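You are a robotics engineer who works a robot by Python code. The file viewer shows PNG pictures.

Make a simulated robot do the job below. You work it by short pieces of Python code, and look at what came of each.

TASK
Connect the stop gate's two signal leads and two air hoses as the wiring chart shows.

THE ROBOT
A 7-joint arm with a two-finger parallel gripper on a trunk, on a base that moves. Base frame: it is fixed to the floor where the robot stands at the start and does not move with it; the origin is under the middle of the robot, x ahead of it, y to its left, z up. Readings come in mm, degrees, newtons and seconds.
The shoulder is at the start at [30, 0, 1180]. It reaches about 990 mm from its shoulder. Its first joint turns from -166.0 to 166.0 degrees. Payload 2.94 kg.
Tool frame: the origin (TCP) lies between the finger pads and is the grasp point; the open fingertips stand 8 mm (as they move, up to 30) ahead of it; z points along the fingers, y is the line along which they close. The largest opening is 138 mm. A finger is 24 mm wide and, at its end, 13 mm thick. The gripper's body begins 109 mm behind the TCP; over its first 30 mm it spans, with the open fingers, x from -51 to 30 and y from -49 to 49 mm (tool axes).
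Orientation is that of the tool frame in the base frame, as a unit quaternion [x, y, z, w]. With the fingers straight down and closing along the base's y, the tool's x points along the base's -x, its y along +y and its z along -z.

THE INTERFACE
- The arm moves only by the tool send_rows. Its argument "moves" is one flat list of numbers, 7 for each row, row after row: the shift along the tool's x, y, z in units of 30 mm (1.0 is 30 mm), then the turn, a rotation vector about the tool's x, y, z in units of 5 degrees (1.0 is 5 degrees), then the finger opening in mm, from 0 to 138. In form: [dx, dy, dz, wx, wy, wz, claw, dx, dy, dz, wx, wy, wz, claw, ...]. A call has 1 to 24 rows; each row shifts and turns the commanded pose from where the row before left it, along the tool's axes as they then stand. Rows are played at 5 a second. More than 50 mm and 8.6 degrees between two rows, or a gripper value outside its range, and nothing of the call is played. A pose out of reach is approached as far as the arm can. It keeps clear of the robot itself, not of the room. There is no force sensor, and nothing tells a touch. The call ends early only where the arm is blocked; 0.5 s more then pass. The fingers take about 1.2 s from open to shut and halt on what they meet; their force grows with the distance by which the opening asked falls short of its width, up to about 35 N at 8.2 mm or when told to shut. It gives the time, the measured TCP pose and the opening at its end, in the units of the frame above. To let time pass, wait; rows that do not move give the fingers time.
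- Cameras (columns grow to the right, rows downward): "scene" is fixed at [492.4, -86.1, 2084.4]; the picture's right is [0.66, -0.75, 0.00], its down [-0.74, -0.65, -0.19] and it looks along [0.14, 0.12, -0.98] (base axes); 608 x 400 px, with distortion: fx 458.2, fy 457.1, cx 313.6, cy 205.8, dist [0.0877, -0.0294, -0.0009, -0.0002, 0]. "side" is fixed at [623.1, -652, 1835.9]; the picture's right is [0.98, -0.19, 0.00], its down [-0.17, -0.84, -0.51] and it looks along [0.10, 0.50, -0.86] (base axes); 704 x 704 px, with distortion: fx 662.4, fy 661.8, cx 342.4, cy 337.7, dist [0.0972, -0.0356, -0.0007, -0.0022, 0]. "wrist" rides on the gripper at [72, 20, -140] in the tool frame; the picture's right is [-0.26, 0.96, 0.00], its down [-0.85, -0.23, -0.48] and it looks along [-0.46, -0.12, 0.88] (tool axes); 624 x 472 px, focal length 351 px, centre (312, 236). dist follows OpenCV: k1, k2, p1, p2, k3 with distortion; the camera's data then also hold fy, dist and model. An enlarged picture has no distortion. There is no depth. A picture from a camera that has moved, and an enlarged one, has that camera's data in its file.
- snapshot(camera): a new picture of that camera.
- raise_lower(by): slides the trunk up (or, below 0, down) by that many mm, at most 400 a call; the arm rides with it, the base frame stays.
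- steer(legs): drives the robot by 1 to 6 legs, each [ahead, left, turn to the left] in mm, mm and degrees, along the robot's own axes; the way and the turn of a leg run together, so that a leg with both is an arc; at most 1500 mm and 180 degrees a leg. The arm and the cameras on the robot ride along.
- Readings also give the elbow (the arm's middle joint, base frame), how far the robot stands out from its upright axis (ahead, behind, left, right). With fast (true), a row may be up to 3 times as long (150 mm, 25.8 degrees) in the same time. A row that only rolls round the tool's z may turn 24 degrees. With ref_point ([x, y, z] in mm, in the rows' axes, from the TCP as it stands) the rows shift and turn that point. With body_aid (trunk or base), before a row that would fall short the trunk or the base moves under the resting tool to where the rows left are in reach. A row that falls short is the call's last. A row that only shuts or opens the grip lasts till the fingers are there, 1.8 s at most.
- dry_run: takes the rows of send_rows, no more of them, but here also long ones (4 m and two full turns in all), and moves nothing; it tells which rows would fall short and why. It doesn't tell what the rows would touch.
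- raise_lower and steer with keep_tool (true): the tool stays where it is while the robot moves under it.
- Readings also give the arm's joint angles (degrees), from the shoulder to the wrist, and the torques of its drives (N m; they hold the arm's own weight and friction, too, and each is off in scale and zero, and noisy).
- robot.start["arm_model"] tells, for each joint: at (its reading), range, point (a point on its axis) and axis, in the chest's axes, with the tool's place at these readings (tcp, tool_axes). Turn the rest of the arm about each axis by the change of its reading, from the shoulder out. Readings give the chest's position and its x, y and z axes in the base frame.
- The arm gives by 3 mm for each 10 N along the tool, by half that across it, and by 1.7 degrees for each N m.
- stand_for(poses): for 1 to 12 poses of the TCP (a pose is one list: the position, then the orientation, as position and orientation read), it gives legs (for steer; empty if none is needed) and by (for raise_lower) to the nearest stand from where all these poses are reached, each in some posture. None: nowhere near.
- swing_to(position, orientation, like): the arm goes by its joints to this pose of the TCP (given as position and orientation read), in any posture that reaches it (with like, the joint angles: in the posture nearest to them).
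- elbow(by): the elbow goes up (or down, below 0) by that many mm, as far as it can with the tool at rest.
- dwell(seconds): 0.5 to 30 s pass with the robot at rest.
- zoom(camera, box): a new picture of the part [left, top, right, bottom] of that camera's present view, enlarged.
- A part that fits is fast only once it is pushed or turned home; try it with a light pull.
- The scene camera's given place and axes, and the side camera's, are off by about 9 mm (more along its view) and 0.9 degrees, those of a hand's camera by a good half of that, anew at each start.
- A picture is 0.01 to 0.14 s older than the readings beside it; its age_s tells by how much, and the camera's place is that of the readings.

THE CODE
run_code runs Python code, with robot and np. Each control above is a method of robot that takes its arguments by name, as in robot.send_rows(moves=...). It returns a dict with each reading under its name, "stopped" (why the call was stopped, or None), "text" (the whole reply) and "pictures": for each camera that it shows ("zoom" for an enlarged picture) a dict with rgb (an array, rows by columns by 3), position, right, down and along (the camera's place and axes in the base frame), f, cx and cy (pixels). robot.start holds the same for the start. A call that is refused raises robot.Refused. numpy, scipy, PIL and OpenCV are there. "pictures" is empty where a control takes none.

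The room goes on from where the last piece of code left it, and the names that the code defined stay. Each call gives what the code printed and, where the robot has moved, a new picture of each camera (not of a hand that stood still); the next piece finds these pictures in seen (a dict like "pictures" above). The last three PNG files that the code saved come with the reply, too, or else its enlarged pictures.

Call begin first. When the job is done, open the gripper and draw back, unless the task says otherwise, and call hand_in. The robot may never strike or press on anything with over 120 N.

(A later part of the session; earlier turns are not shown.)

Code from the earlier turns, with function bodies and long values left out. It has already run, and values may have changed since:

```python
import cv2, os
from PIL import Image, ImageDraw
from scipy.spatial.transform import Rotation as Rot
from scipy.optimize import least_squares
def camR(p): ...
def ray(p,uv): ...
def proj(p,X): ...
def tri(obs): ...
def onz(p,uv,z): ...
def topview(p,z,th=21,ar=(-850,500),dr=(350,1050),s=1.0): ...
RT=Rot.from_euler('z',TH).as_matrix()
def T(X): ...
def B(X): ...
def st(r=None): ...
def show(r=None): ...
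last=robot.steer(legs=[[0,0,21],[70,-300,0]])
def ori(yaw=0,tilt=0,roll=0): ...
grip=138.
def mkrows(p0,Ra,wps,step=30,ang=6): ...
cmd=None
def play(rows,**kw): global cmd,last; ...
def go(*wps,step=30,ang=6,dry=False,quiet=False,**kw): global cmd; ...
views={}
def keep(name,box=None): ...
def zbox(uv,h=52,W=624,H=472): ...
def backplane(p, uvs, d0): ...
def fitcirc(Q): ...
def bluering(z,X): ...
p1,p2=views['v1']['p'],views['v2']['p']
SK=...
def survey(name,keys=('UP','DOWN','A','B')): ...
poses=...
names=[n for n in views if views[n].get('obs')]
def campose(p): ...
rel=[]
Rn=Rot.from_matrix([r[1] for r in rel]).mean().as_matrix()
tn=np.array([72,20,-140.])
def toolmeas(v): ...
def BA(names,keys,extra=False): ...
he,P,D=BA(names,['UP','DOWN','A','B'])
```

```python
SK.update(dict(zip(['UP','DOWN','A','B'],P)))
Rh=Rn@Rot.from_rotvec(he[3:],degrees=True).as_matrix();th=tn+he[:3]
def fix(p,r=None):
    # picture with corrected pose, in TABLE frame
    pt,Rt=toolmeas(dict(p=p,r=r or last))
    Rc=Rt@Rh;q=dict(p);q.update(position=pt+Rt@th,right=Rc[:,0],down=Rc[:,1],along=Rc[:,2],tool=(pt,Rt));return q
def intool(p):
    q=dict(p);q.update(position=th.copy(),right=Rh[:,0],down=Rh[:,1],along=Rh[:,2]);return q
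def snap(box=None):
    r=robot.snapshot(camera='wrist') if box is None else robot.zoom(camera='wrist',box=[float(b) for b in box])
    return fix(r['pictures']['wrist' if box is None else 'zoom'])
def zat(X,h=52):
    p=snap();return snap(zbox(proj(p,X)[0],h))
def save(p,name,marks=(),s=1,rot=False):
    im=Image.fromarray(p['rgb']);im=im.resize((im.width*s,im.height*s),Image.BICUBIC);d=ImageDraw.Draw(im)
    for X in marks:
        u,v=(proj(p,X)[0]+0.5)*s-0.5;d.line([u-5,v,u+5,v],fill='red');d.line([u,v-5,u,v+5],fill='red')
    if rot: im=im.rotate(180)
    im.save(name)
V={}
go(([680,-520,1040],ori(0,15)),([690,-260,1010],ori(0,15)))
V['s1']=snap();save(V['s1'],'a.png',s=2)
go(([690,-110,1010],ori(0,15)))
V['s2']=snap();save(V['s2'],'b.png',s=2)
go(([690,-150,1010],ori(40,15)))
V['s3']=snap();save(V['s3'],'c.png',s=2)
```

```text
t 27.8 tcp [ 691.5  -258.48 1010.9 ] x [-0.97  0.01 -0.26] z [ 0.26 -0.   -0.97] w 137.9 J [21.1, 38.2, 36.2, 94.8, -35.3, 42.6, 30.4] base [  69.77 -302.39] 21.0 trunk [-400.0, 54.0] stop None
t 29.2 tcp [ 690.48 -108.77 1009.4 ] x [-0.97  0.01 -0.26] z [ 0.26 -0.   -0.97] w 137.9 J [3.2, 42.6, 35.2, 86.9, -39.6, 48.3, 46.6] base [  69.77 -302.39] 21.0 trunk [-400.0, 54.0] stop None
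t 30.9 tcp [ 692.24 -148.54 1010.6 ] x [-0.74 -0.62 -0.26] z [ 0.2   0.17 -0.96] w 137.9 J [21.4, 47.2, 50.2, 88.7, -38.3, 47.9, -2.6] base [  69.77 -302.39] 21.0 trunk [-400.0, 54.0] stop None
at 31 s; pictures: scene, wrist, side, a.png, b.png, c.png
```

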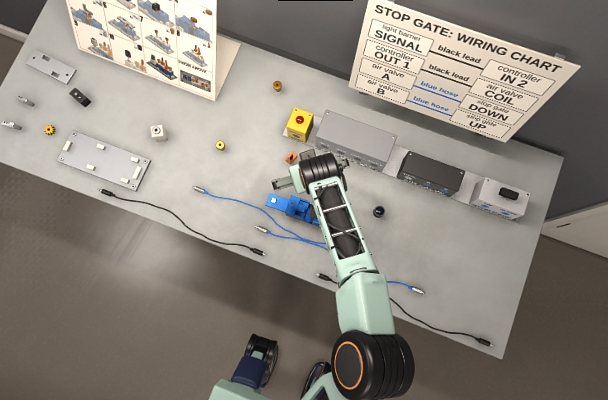

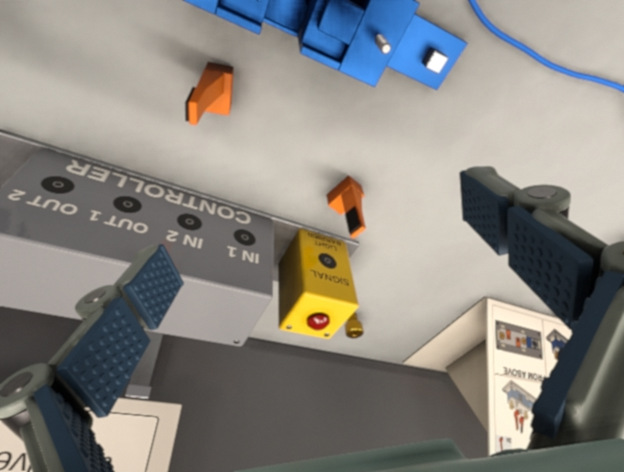

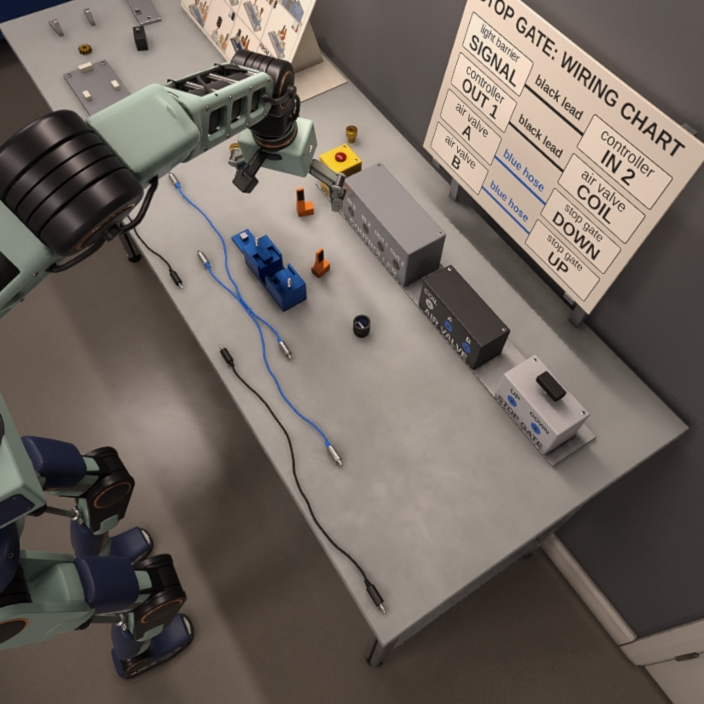

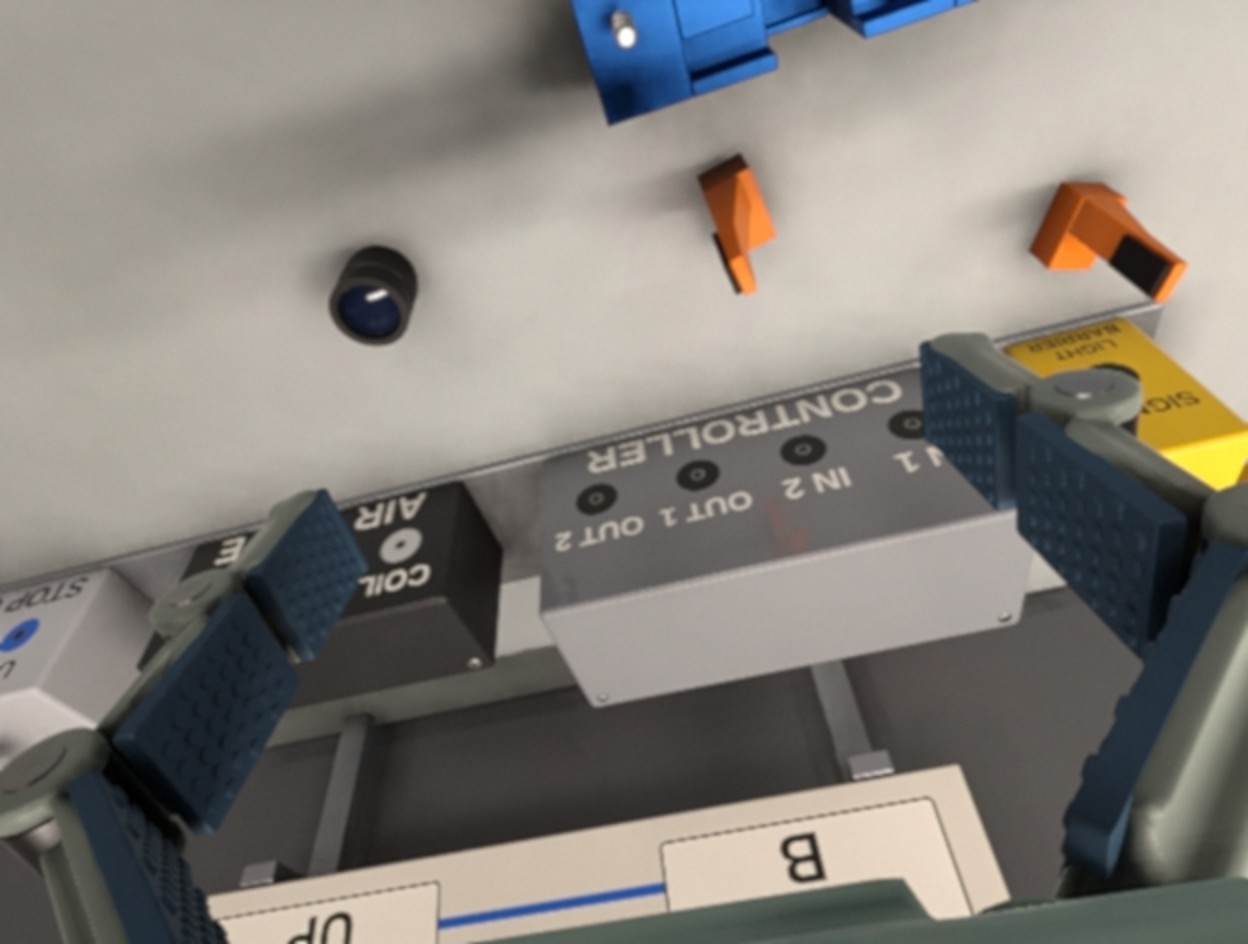

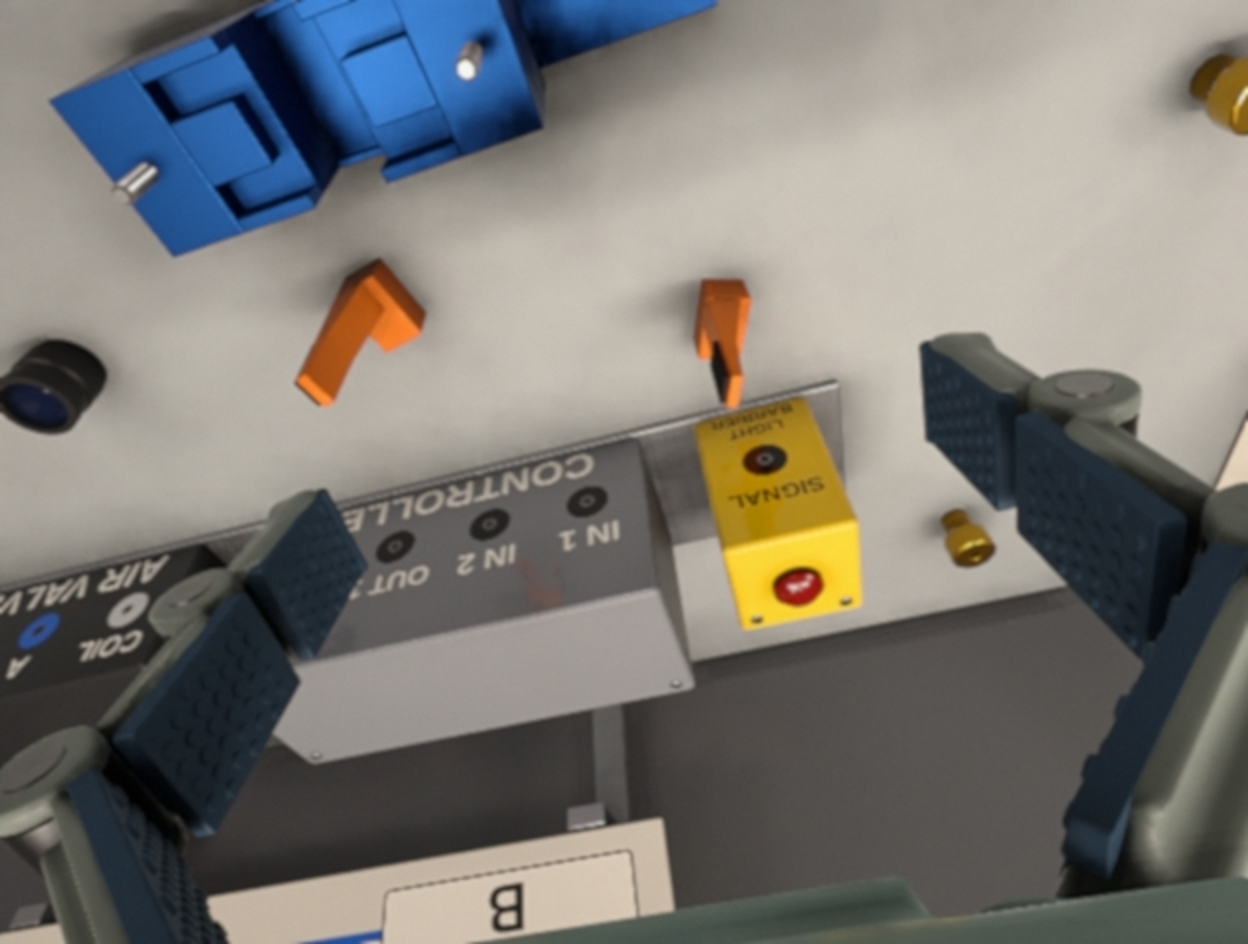

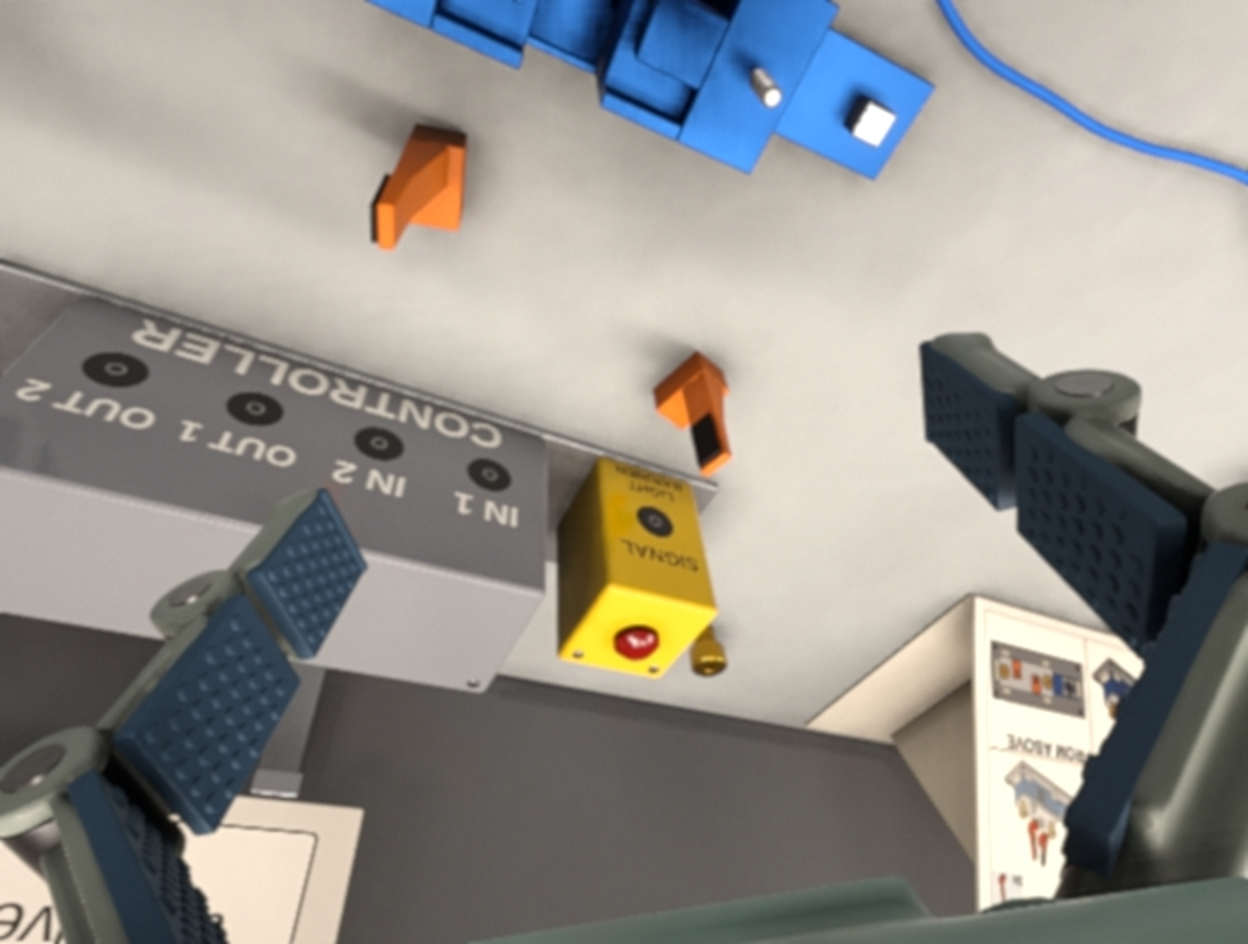

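```python
def h2(uv): return ((uv[0]-0.5)/2,(uv[1]-0.5)/2)
def t3(**k): return tri([(V[n],h2(uv)) for n,uv in k.items()])
L={'SIGNAL':dict(s2=(765,459),s3=(654,521)),'IN1':dict(s1=(912,424),s2=(587,501),s3=(489,474)),
'IN2':dict(s1=(803,450),s2=(489,524),s3=(378,443)),'OUT1':dict(s1=(698,475),s2=(395,547),s3=(255,408)),'OUT2':dict(s1=(596,499),s3=(116,369)),
'COIL':dict(s1=(400,545),s2=(126,609)),'or1top':dict(s1=(1171,281),s2=(735,390),s3=(716,463)),'or2top':dict(s1=(745,277),s2=(315,388),s3=(387,226)),
'lens':dict(s1=(370,309),s2=(35,402)),'pinR':dict(s1=(625,37),s2=(120,193)),'pinL':dict(s2=(467,68),s3=(771,97)),'ctrl_top':dict(s1=(1016,511),s2=(657,591),s3=(542,592)),
'red':dict(s2=(798,587),s3=(637,642)),'plate_corner':dict(s1=(1160,303),s2=(836,381),s3=(717,486)),'bluetopR':dict(s1=(609,124),s2=(174,255)),'bluetopL':dict(s2=(542,127),s3=(750,172)),
'or1_base':dict(s1=(1032,251),s2=(696,331),s3=(655,393))}
PT={}
for k,v in L.items():
    X,e=t3(**v);PT[k]=X;print(k,X,e)
for k in ['SIGNAL','IN1','IN2','OUT1','OUT2','COIL']: SK[k]=PT[k]
robot.zoom(camera='wrist',box=[290,160,410,290])
```

```text
SIGNAL [808.87 -64.69 891.38] [0.37, 0.37]
IN1 [ 807.3  -148.73  893.23] [0.38, 0.47, 0.27]
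IN2 [ 807.1  -197.06  893.56] [0.44, 0.59, 0.38]
OUT1 [ 807.01 -245.05  893.87] [0.33, 0.32, 0.16]
OUT2 [ 808.25 -293.59  892.84] [0.11, 0.11]
COIL [ 806.01 -391.    894.36] [0.54, 0.54]
or1top [742.89 -74.51 921.2 ] [0.4, 0.44, 0.27]
or2top [ 698.34 -214.1   921.97] [1.05, 1.11, 0.16]
lens [ 695.87 -351.34  876.94] [0.55, 0.55]
pinR [ 626.19 -234.13  913.95] [0.75, 0.75]
pinL [ 622.72 -127.33  912.94] [0.42, 0.42]
ctrl_top [ 818.8  -122.66  943.04] [3.09, 0.58, 3.6]
red [836.87 -65.19 943.35] [0.15, 0.15]
plate_corner [807.63 -20.84 851.66] [0.96, 0.96, 0.36]
bluetopR [ 651.19 -244.24  896.08] [0.38, 0.38]
bluetopL [ 646.4  -114.98  896.26] [0.29, 0.29]
or1_base [764.83 -81.42 847.74] [1.13, 3.06, 1.93]
at 31 s; pictures: 086_zoom.png
```

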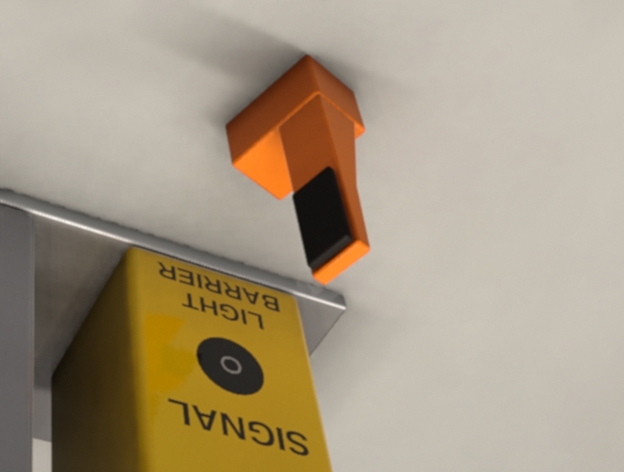

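```python
def setgrip(w,n=1):
    global grip
    grip=float(w);ok=play([[0,0,0,0,0,0,grip]]*n);return last['gripper_width']
go(([640,-330,1040],ori(0,10)),([600,-560,1000],ori(0,10)))
F={}
for w in (15,40,0):
    print(setgrip(w,3))
    F[w]=intool(robot.zoom(camera='wrist',box=[232,130,412,266])['pictures']['zoom'])
    ww=last['gripper_width']/2
    save(F[w],'f%d.png'%w,marks=[(x,y,z) for x in(-12,12) for y in (-ww,ww) for z in (30,)],s=2)
```

```text
t 34.5 tcp [ 598.08 -560.99 1000.3 ] x [-0.98  0.   -0.17] z [ 0.17 -0.   -0.98] w 137.9 J [59.7, 40.6, 42.4, 95.3, -30.1, 47.0, -7.3] base [  69.77 -302.39] 21.0 trunk [-400.0, 54.0] stop None
14.7
39.7
0.3
at 39 s; pictures: scene, wrist, side, f15.png, f40.png, f0.png
```

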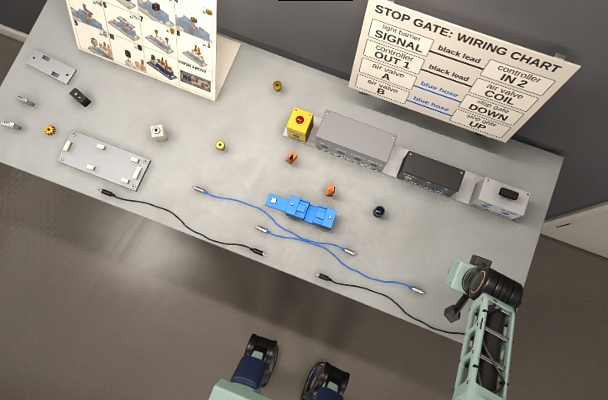

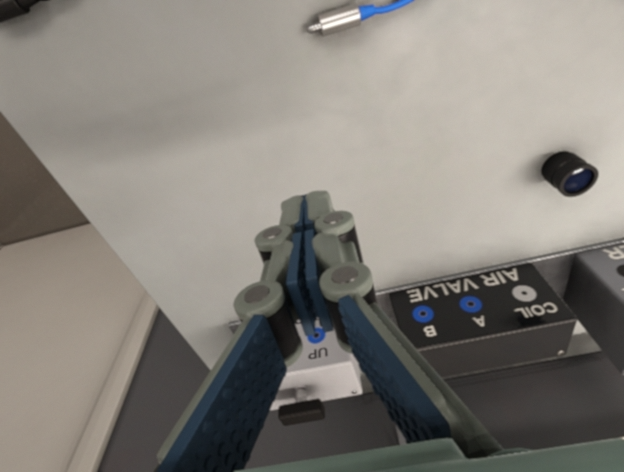

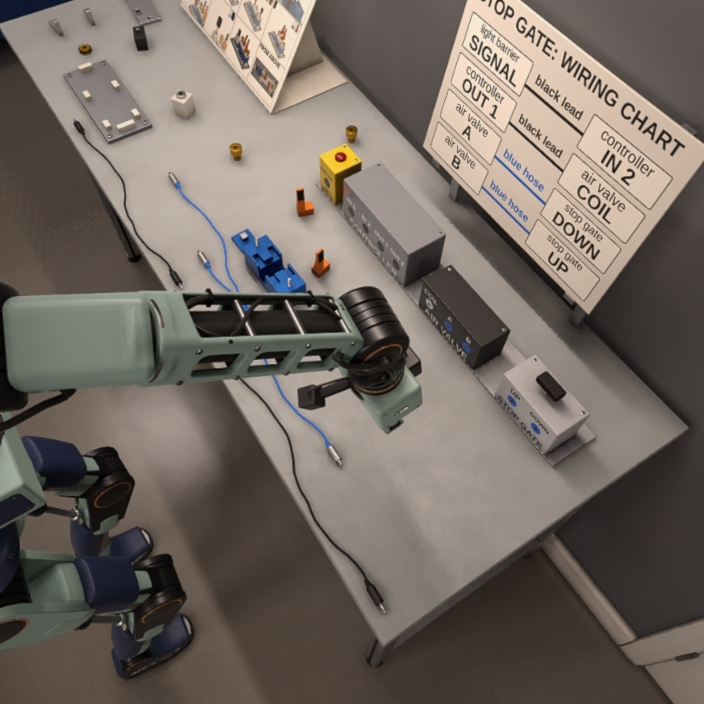

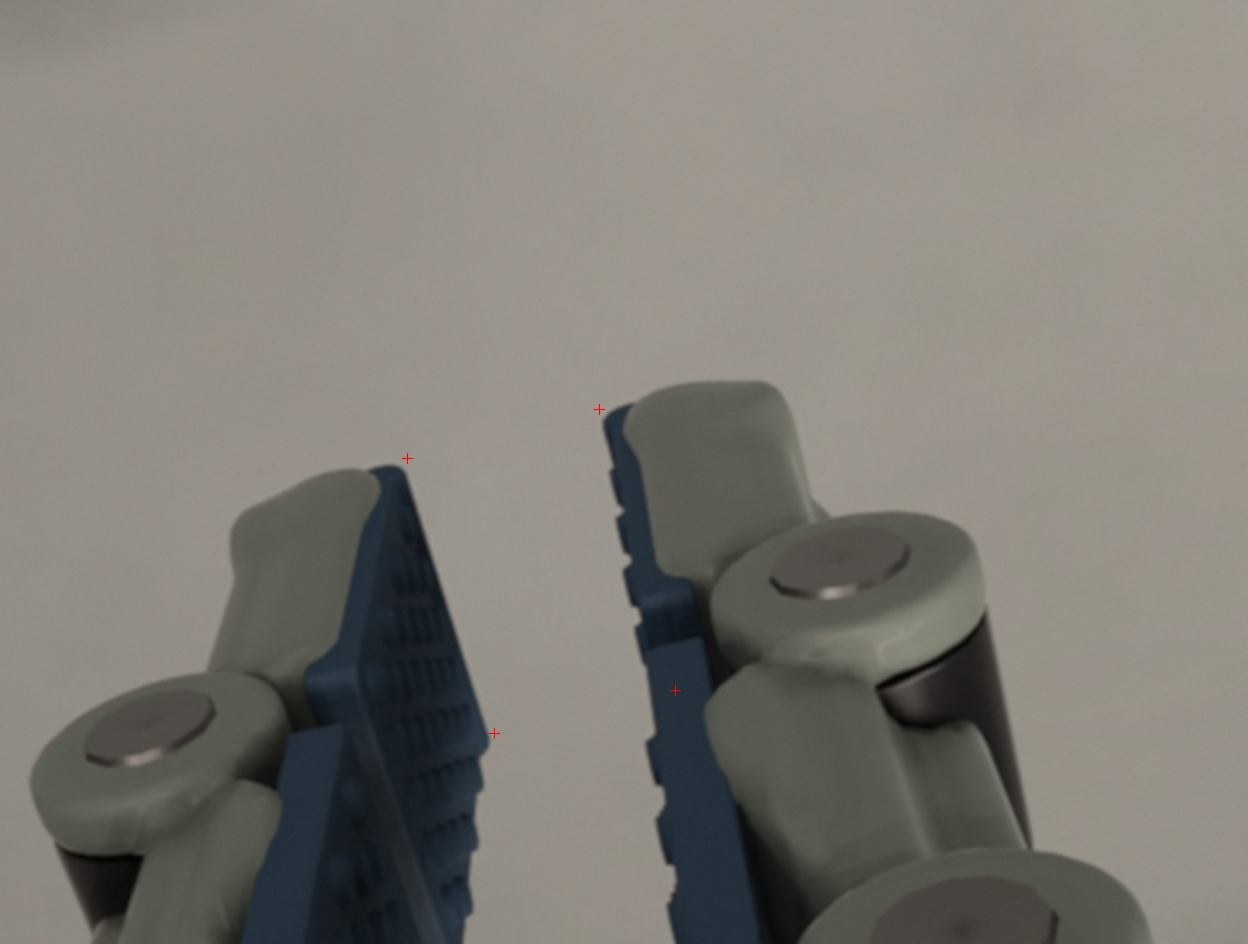

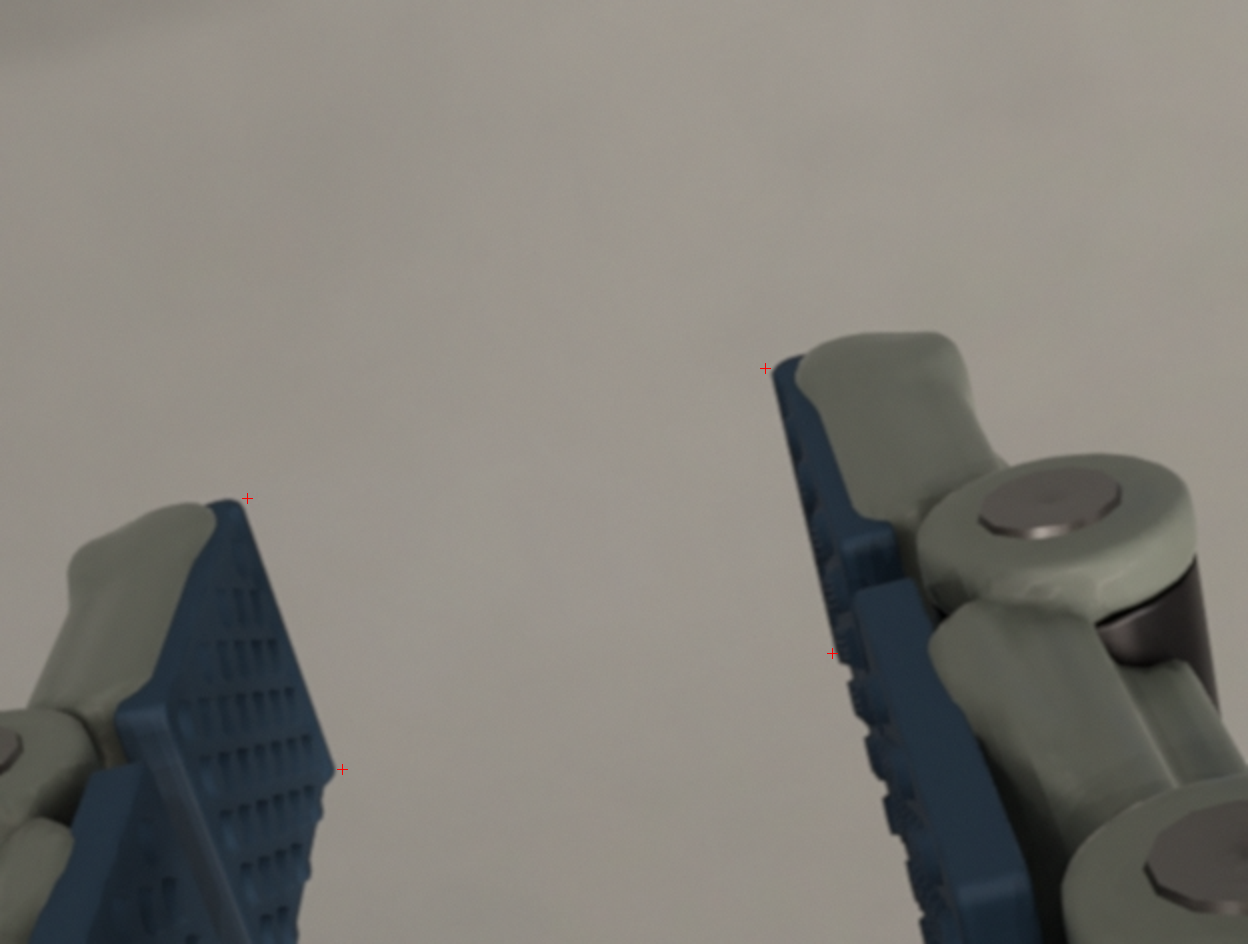

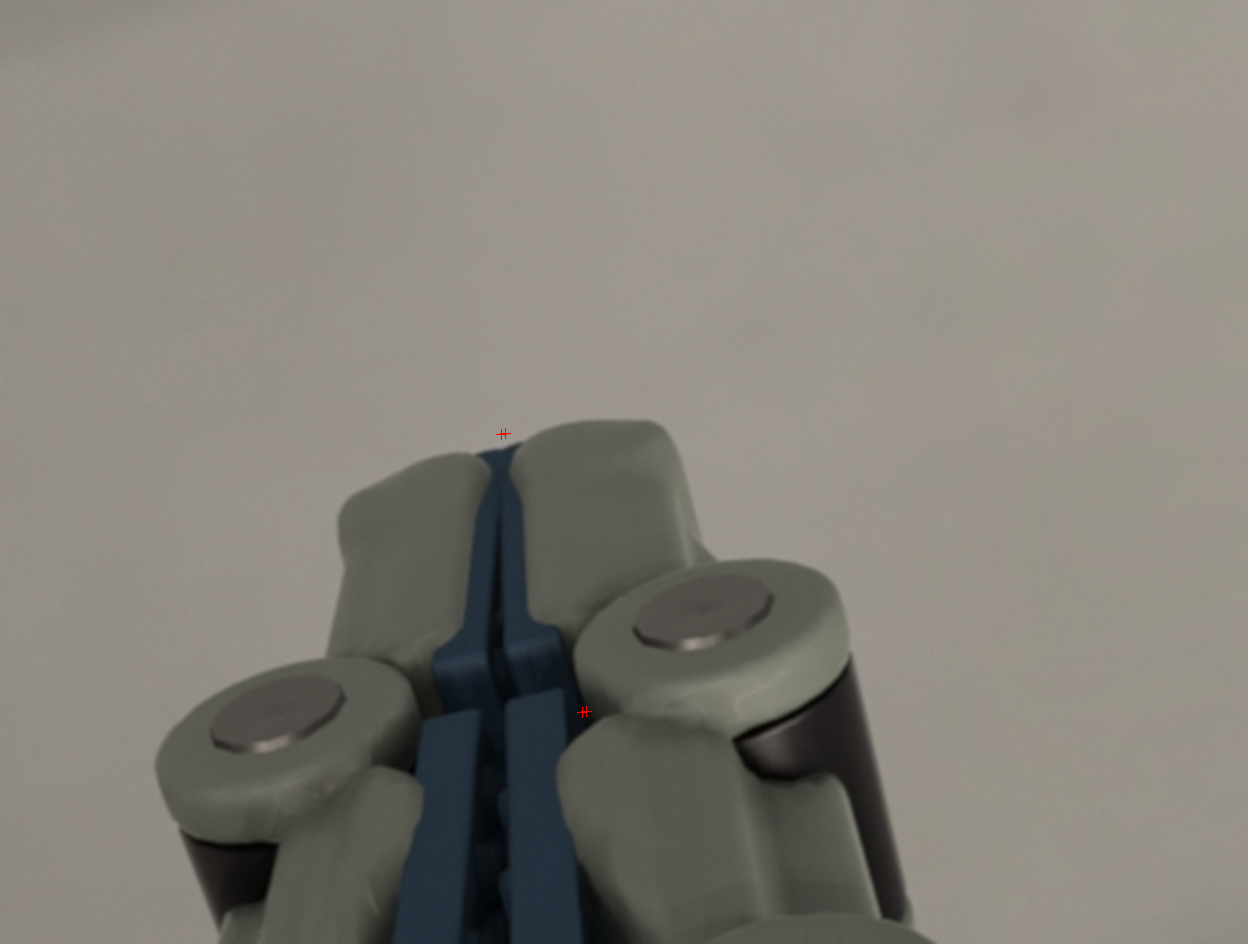

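```python
setgrip(60)
go(([530,-500,950],ori(0,0)))
V['p1']=zat([533,-514,857],60);save(V['p1'],'a.png',s=2)
go(([533,-500,950],ori(-90,0)))
V['p2']=zat([533,-514,857],60);save(V['p2'],'b.png',s=2)
go(([545,-220,1000],ori(0,0)))
V['p3']=zat([545,-190,853],100);save(V['p3'],'c.png',s=2)
```

```text
t 41.0 tcp [ 528.54 -497.99  951.9 ] x [-1. -0. -0.] z [ 0. -0. -1.] w 60.4 J [54.1, 37.6, 37.8, 107.9, -32.1, 45.3, 1.2] base [  69.77 -302.39] 21.0 trunk [-400.0, 54.0] stop None
t 44.4 tcp [ 532.72 -499.38  951.8 ] x [0.01 1.   0.  ] z [ 0.  0. -1.] w 60.4 J [37.3, 33.3, 16.1, 106.8, -13.3, 41.7, 76.5] base [  69.77 -302.39] 21.0 trunk [-400.0, 54.0] stop None
t 47.9 tcp [ 545.5  -219.68 1000.8 ] x [-1. -0.  0.] z [-0. -0. -1.] w 60.4 J [24.7, 31.1, 44.1, 110.4, -28.1, 50.0, 33.8] base [  69.77 -302.39] 21.0 trunk [-400.0, 54.0] stop None
at 48 s; pictures: scene, wrist, side, a.png, b.png, c.png
```

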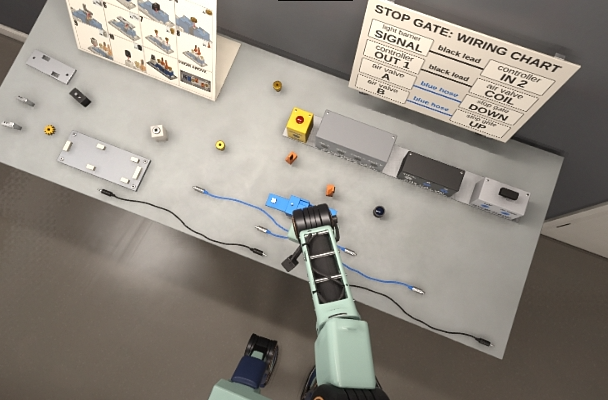

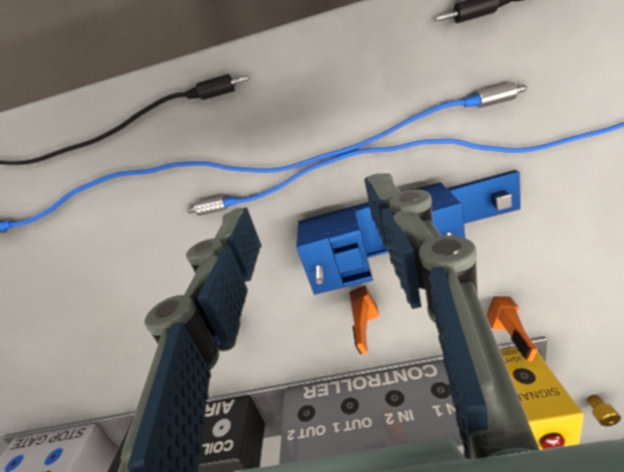

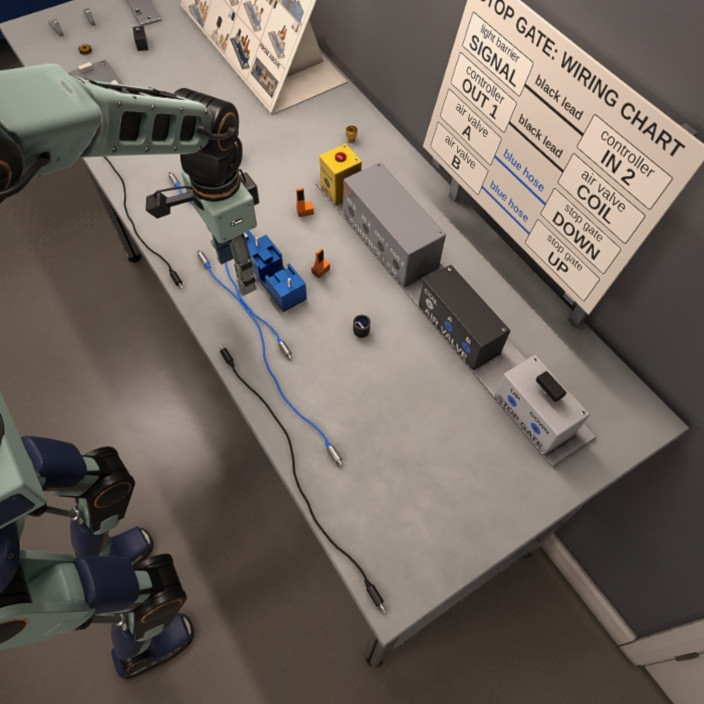

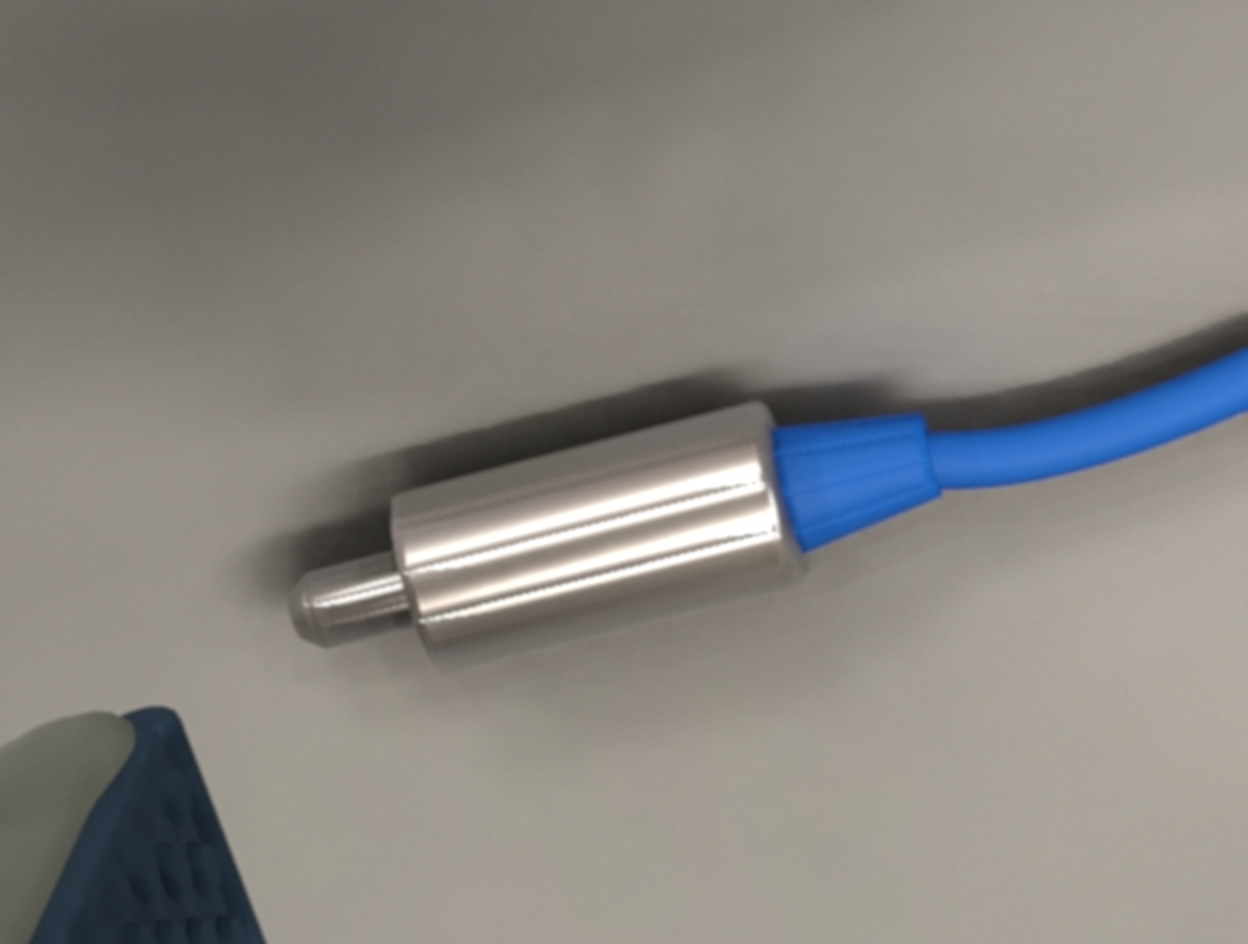

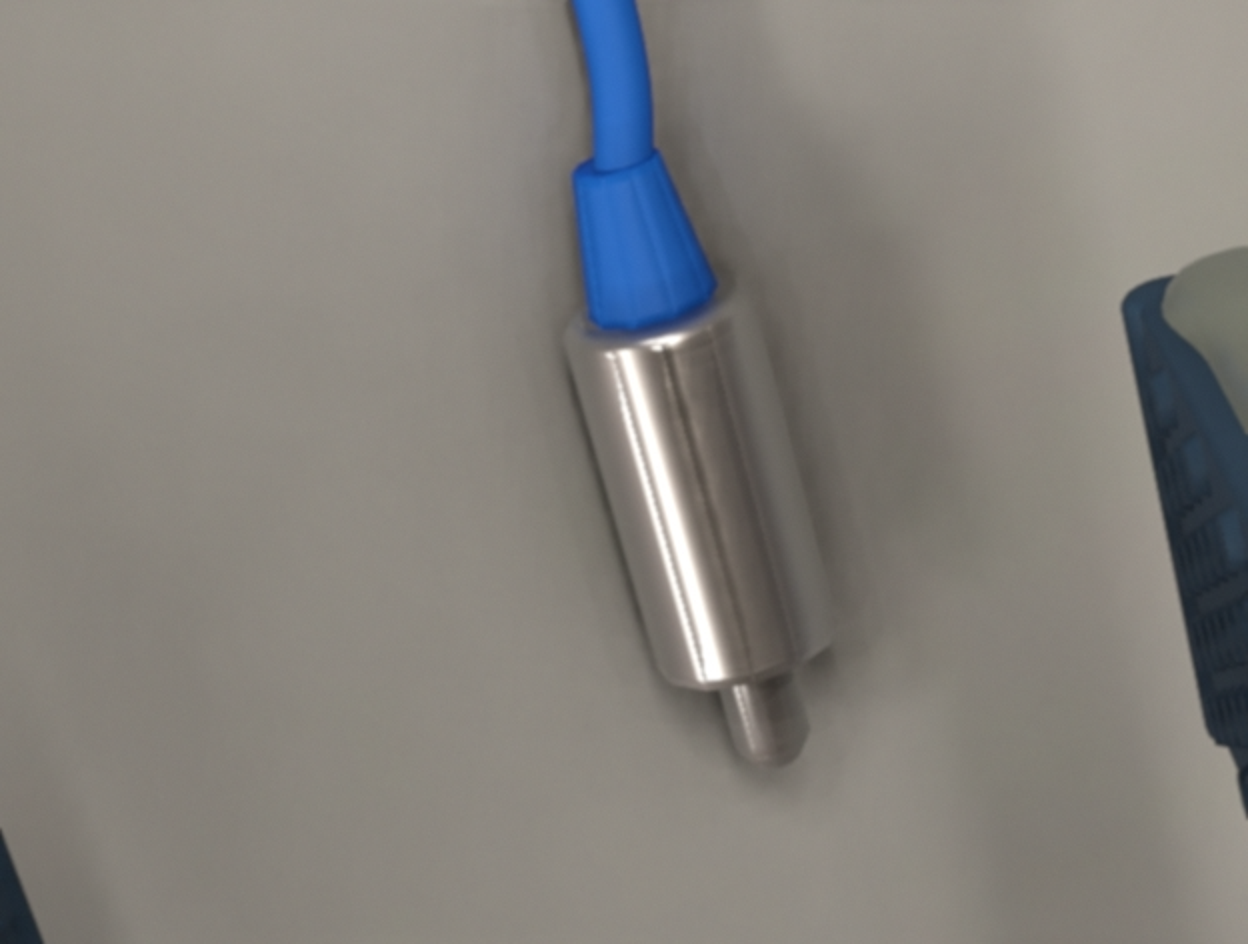

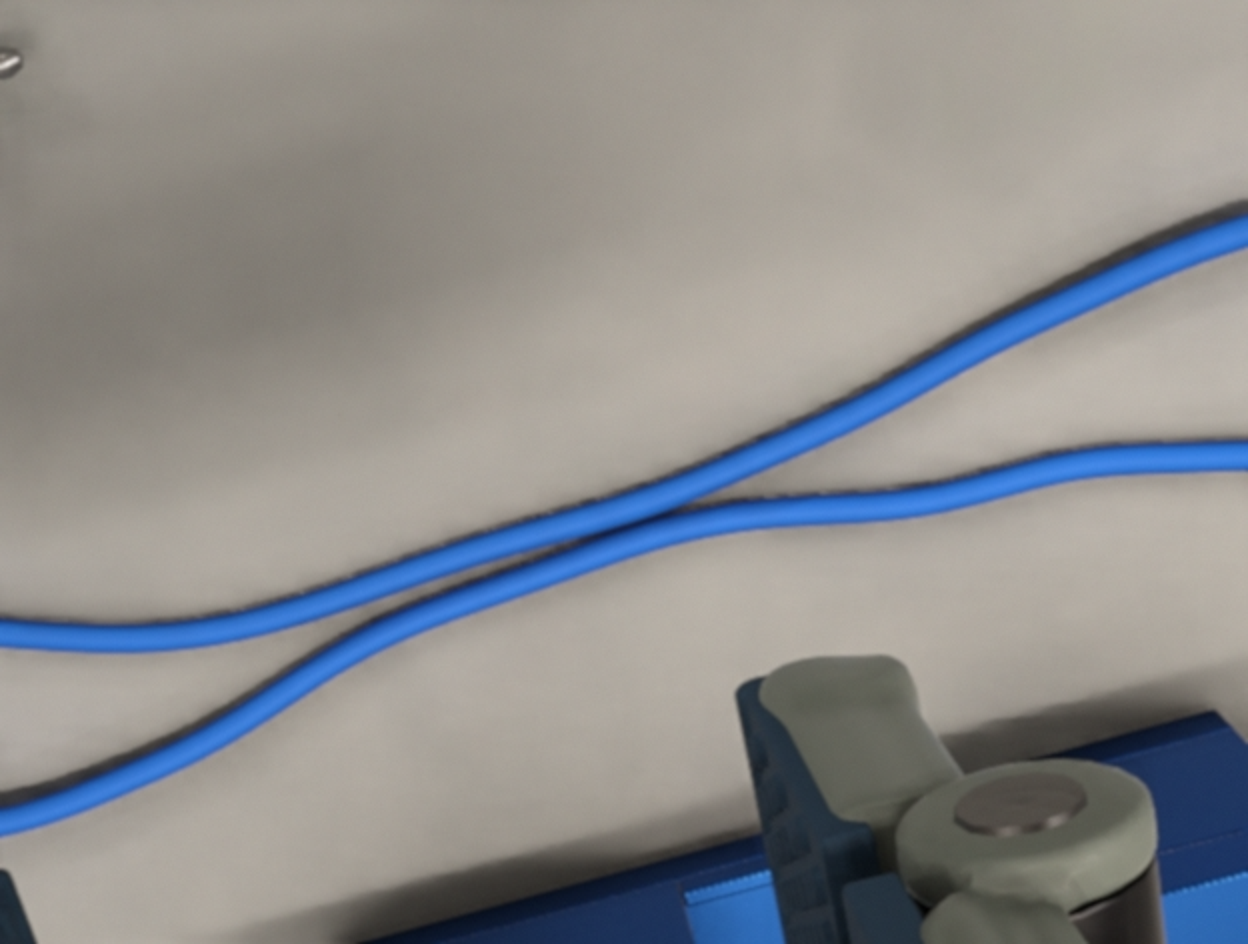

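```python
Xb,e=t3(p1=(932,456),p2=(615,165));print('boot end',Xb,e)
Xr,e=t3(p1=(785,488),p2=(651,308));print('rear',Xr,e)
zc=(Xb[2]+Xr[2])/2
for n,pts_ in (('p1',[(293,614),(410,586),(785,488),(932,456),(392,497),(435,672),(762,401),(806,575),(340,563),(358,640)]),('p2',[(767,738),(748,650),(651,308),(615,165),(566,340),(735,292)])):
    print(n,np.array([onz(V[n],h2(u),zc) for u in pts_]))
```

```text
boot end [ 537.82 -493.7   854.95] [0.13, 0.13]
rear [ 537.59 -503.99  854.66] [0.11, 0.11]
p1 [[ 537.77 -539.46  854.81]
 [ 537.87 -530.98  854.81]
 [ 537.6  -504.07  854.81]
 [ 537.94 -493.83  854.81]
 [ 531.36 -530.15  854.81]
 [ 544.45 -531.29  854.81]
 [ 531.23 -503.94  854.81]
 [ 544.09 -504.34  854.81]
 [ 535.02 -535.11  854.81]
 [ 540.77 -535.72  854.81]]
p2 [[ 537.43 -537.22  854.81]
 [ 537.78 -530.14  854.81]
 [ 537.55 -503.83  854.81]
 [ 537.75 -493.63  854.81]
 [ 531.42 -504.51  854.81]
 [ 543.3  -504.24  854.81]]
at 48 s; pictures: none, as the robot has not moved
```

```python
def sym(p,uR,uL):
    def f(X): return np.r_[proj(p,X)[0]-uR,proj(p,[X[0],-X[1],X[2]])[0]-uL]
    s=least_squares(f,[12,15,0]);return s.x,s.fun
print(sym(F[15],h2((840,560)),h2((150,727))))
print(sym(F[40],h2((772,366)),h2((240,500))))
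print(sym(F[15],h2((604,412)),h2((404,466))))
print(sym(F[15],h2((640,598)),h2((358,668))))
pw=intool(seen['wrist'])
print(sym(pw,(449,250),(168,315)),sym(pw,(412,199),(204,251)))
```

```text
(array([13.5 , 21.41, -8.11]), array([ 0.03,  0.14, -0.04, -0.15]))
(array([12.19, 20.33, 29.59]), array([ 0.02,  0.06, -0.02, -0.06]))
(array([11.91,  7.67, 29.25]), array([ 0.22,  0.88, -0.22, -0.89]))
(array([11.76,  9.08, -3.07]), array([ 0.11,  0.44, -0.11, -0.44]))
(array([ 11.86,  46.05, -48.45]), array([ 0.31,  1.4 , -0.34, -1.54])) (array([10.8 , 45.82, -5.68]), array([ 0.23,  0.95, -0.25, -1.02]))
at 48 s; pictures: none, as the robot has not moved
```

```python
ZT=848.3
cmd=(cmd[0]+np.array([-0.5,1.4,0.8]),cmd[1])
def err():
    p=snap();pt,Rt=p['tool'];e=pt-cmd[0];print('meas-cmd',e,Rot.from_matrix(Rt@cmd[1].T).as_rotvec(degrees=True));return e
def dirv(yaw): return np.array([np.cos(np.radians(yaw)),np.sin(np.radians(yaw)),0])
def gpose(front,yaw,back=17,tilt=5,tz=25):
    R=ori(yaw,tilt);c=np.array(front,float)-back*dirv(yaw)
    return c-tz*R[:,2],R
gp,gR=gpose([537.7,-530.8,854.8],-90)
print(gp)
setgrip(32)
go(([540,-480,1000],ori(-90,5)),(gp+[0,0,25],gR));err()
z=zat(gp+25*gR[:,2],70);save(z,'a.png',marks=[[537.7,-530.8,854.8],[537.7,-504,854.8],[537.7,-493.7,854.8]],s=2)
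```

```text
[ 537.7  -511.62  879.7 ]
t 53.2 tcp [ 536.63 -511.8   904.1 ] x [-0.    1.   -0.09] z [-0.01 -0.09 -1.  ] w 32.4 J [33.2, 38.6, 13.0, 107.2, -22.9, 35.2, 85.4] base [  69.77 -302.39] 21.0 trunk [-400.0, 54.0] stop None
meas-cmd [-0.53  0.27 -0.59] [-0.28  0.32  0.09]
at 53 s; pictures: scene, wrist, side, a.png
```

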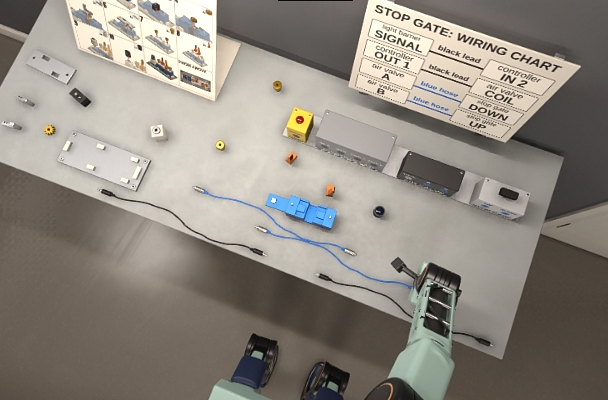

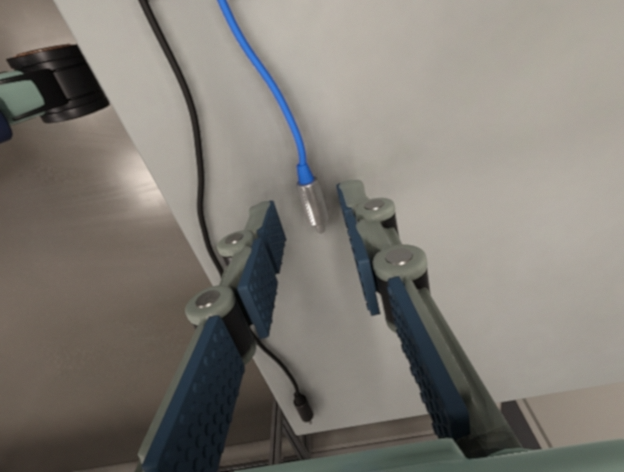

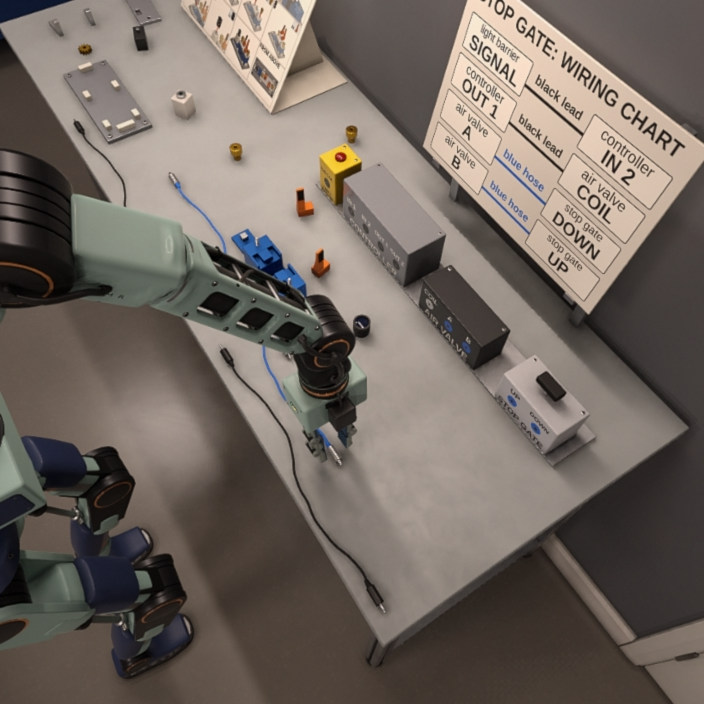

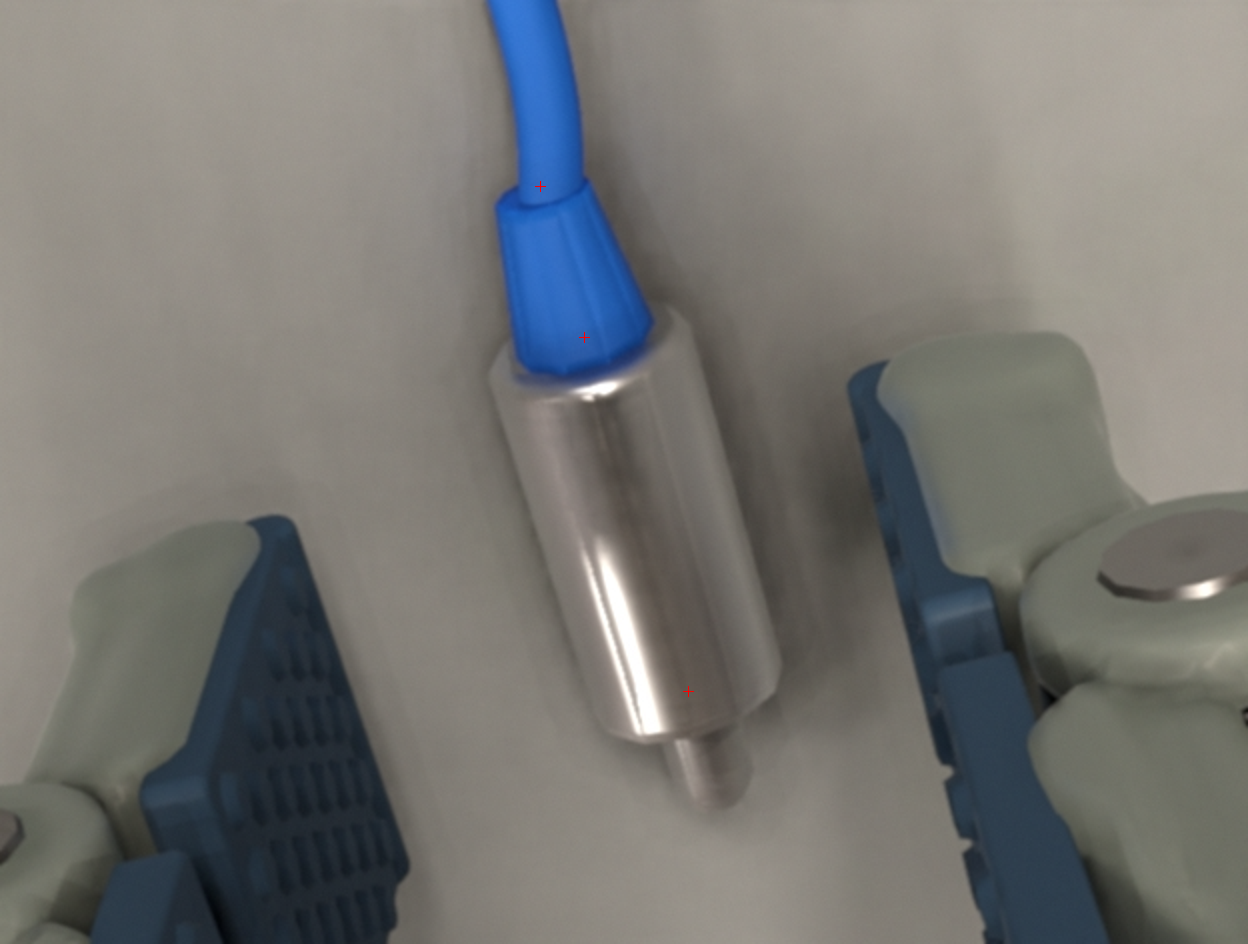

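```python
go((gp+[0.3,0,0.3],gR),step=8);err()
GB=[258,150,378,300]
def inhand(name='a.png',marks=(),box=(250,165,390,300)):
    z=snap(box);save(intool(z),name,marks=marks,s=2);return z
G0=inhand('a.png')
print(setgrip(0,2));show();err()
G1=inhand('b.png')
```

```text
t 54.4 tcp [ 538.08 -511.93  879.5 ] x [-0.    1.   -0.09] z [-0.   -0.09 -1.  ] w 31.9 J [32.2, 41.4, 11.4, 107.0, -23.7, 32.4, 86.3] base [  69.77 -302.39] 21.0 trunk [-400.0, 54.0] stop None
meas-cmd [-0.01 -0.1  -0.41] [-0.3   0.15  0.11]
12.5
t 55.5 tcp [ 539.11 -512.33  879.4 ] x [-0.    1.   -0.09] z [-0.   -0.09 -1.  ] w 12.5 J [32.2, 41.5, 11.4, 107.1, -23.7, 32.1, 86.3] base [  69.77 -302.39] 21.0 trunk [-400.0, 54.0] stop None
meas-cmd [ 0.98  0.25 -1.15] [-0.13  0.02  0.08]
at 56 s; pictures: scene, wrist, side, a.png, b.png
```

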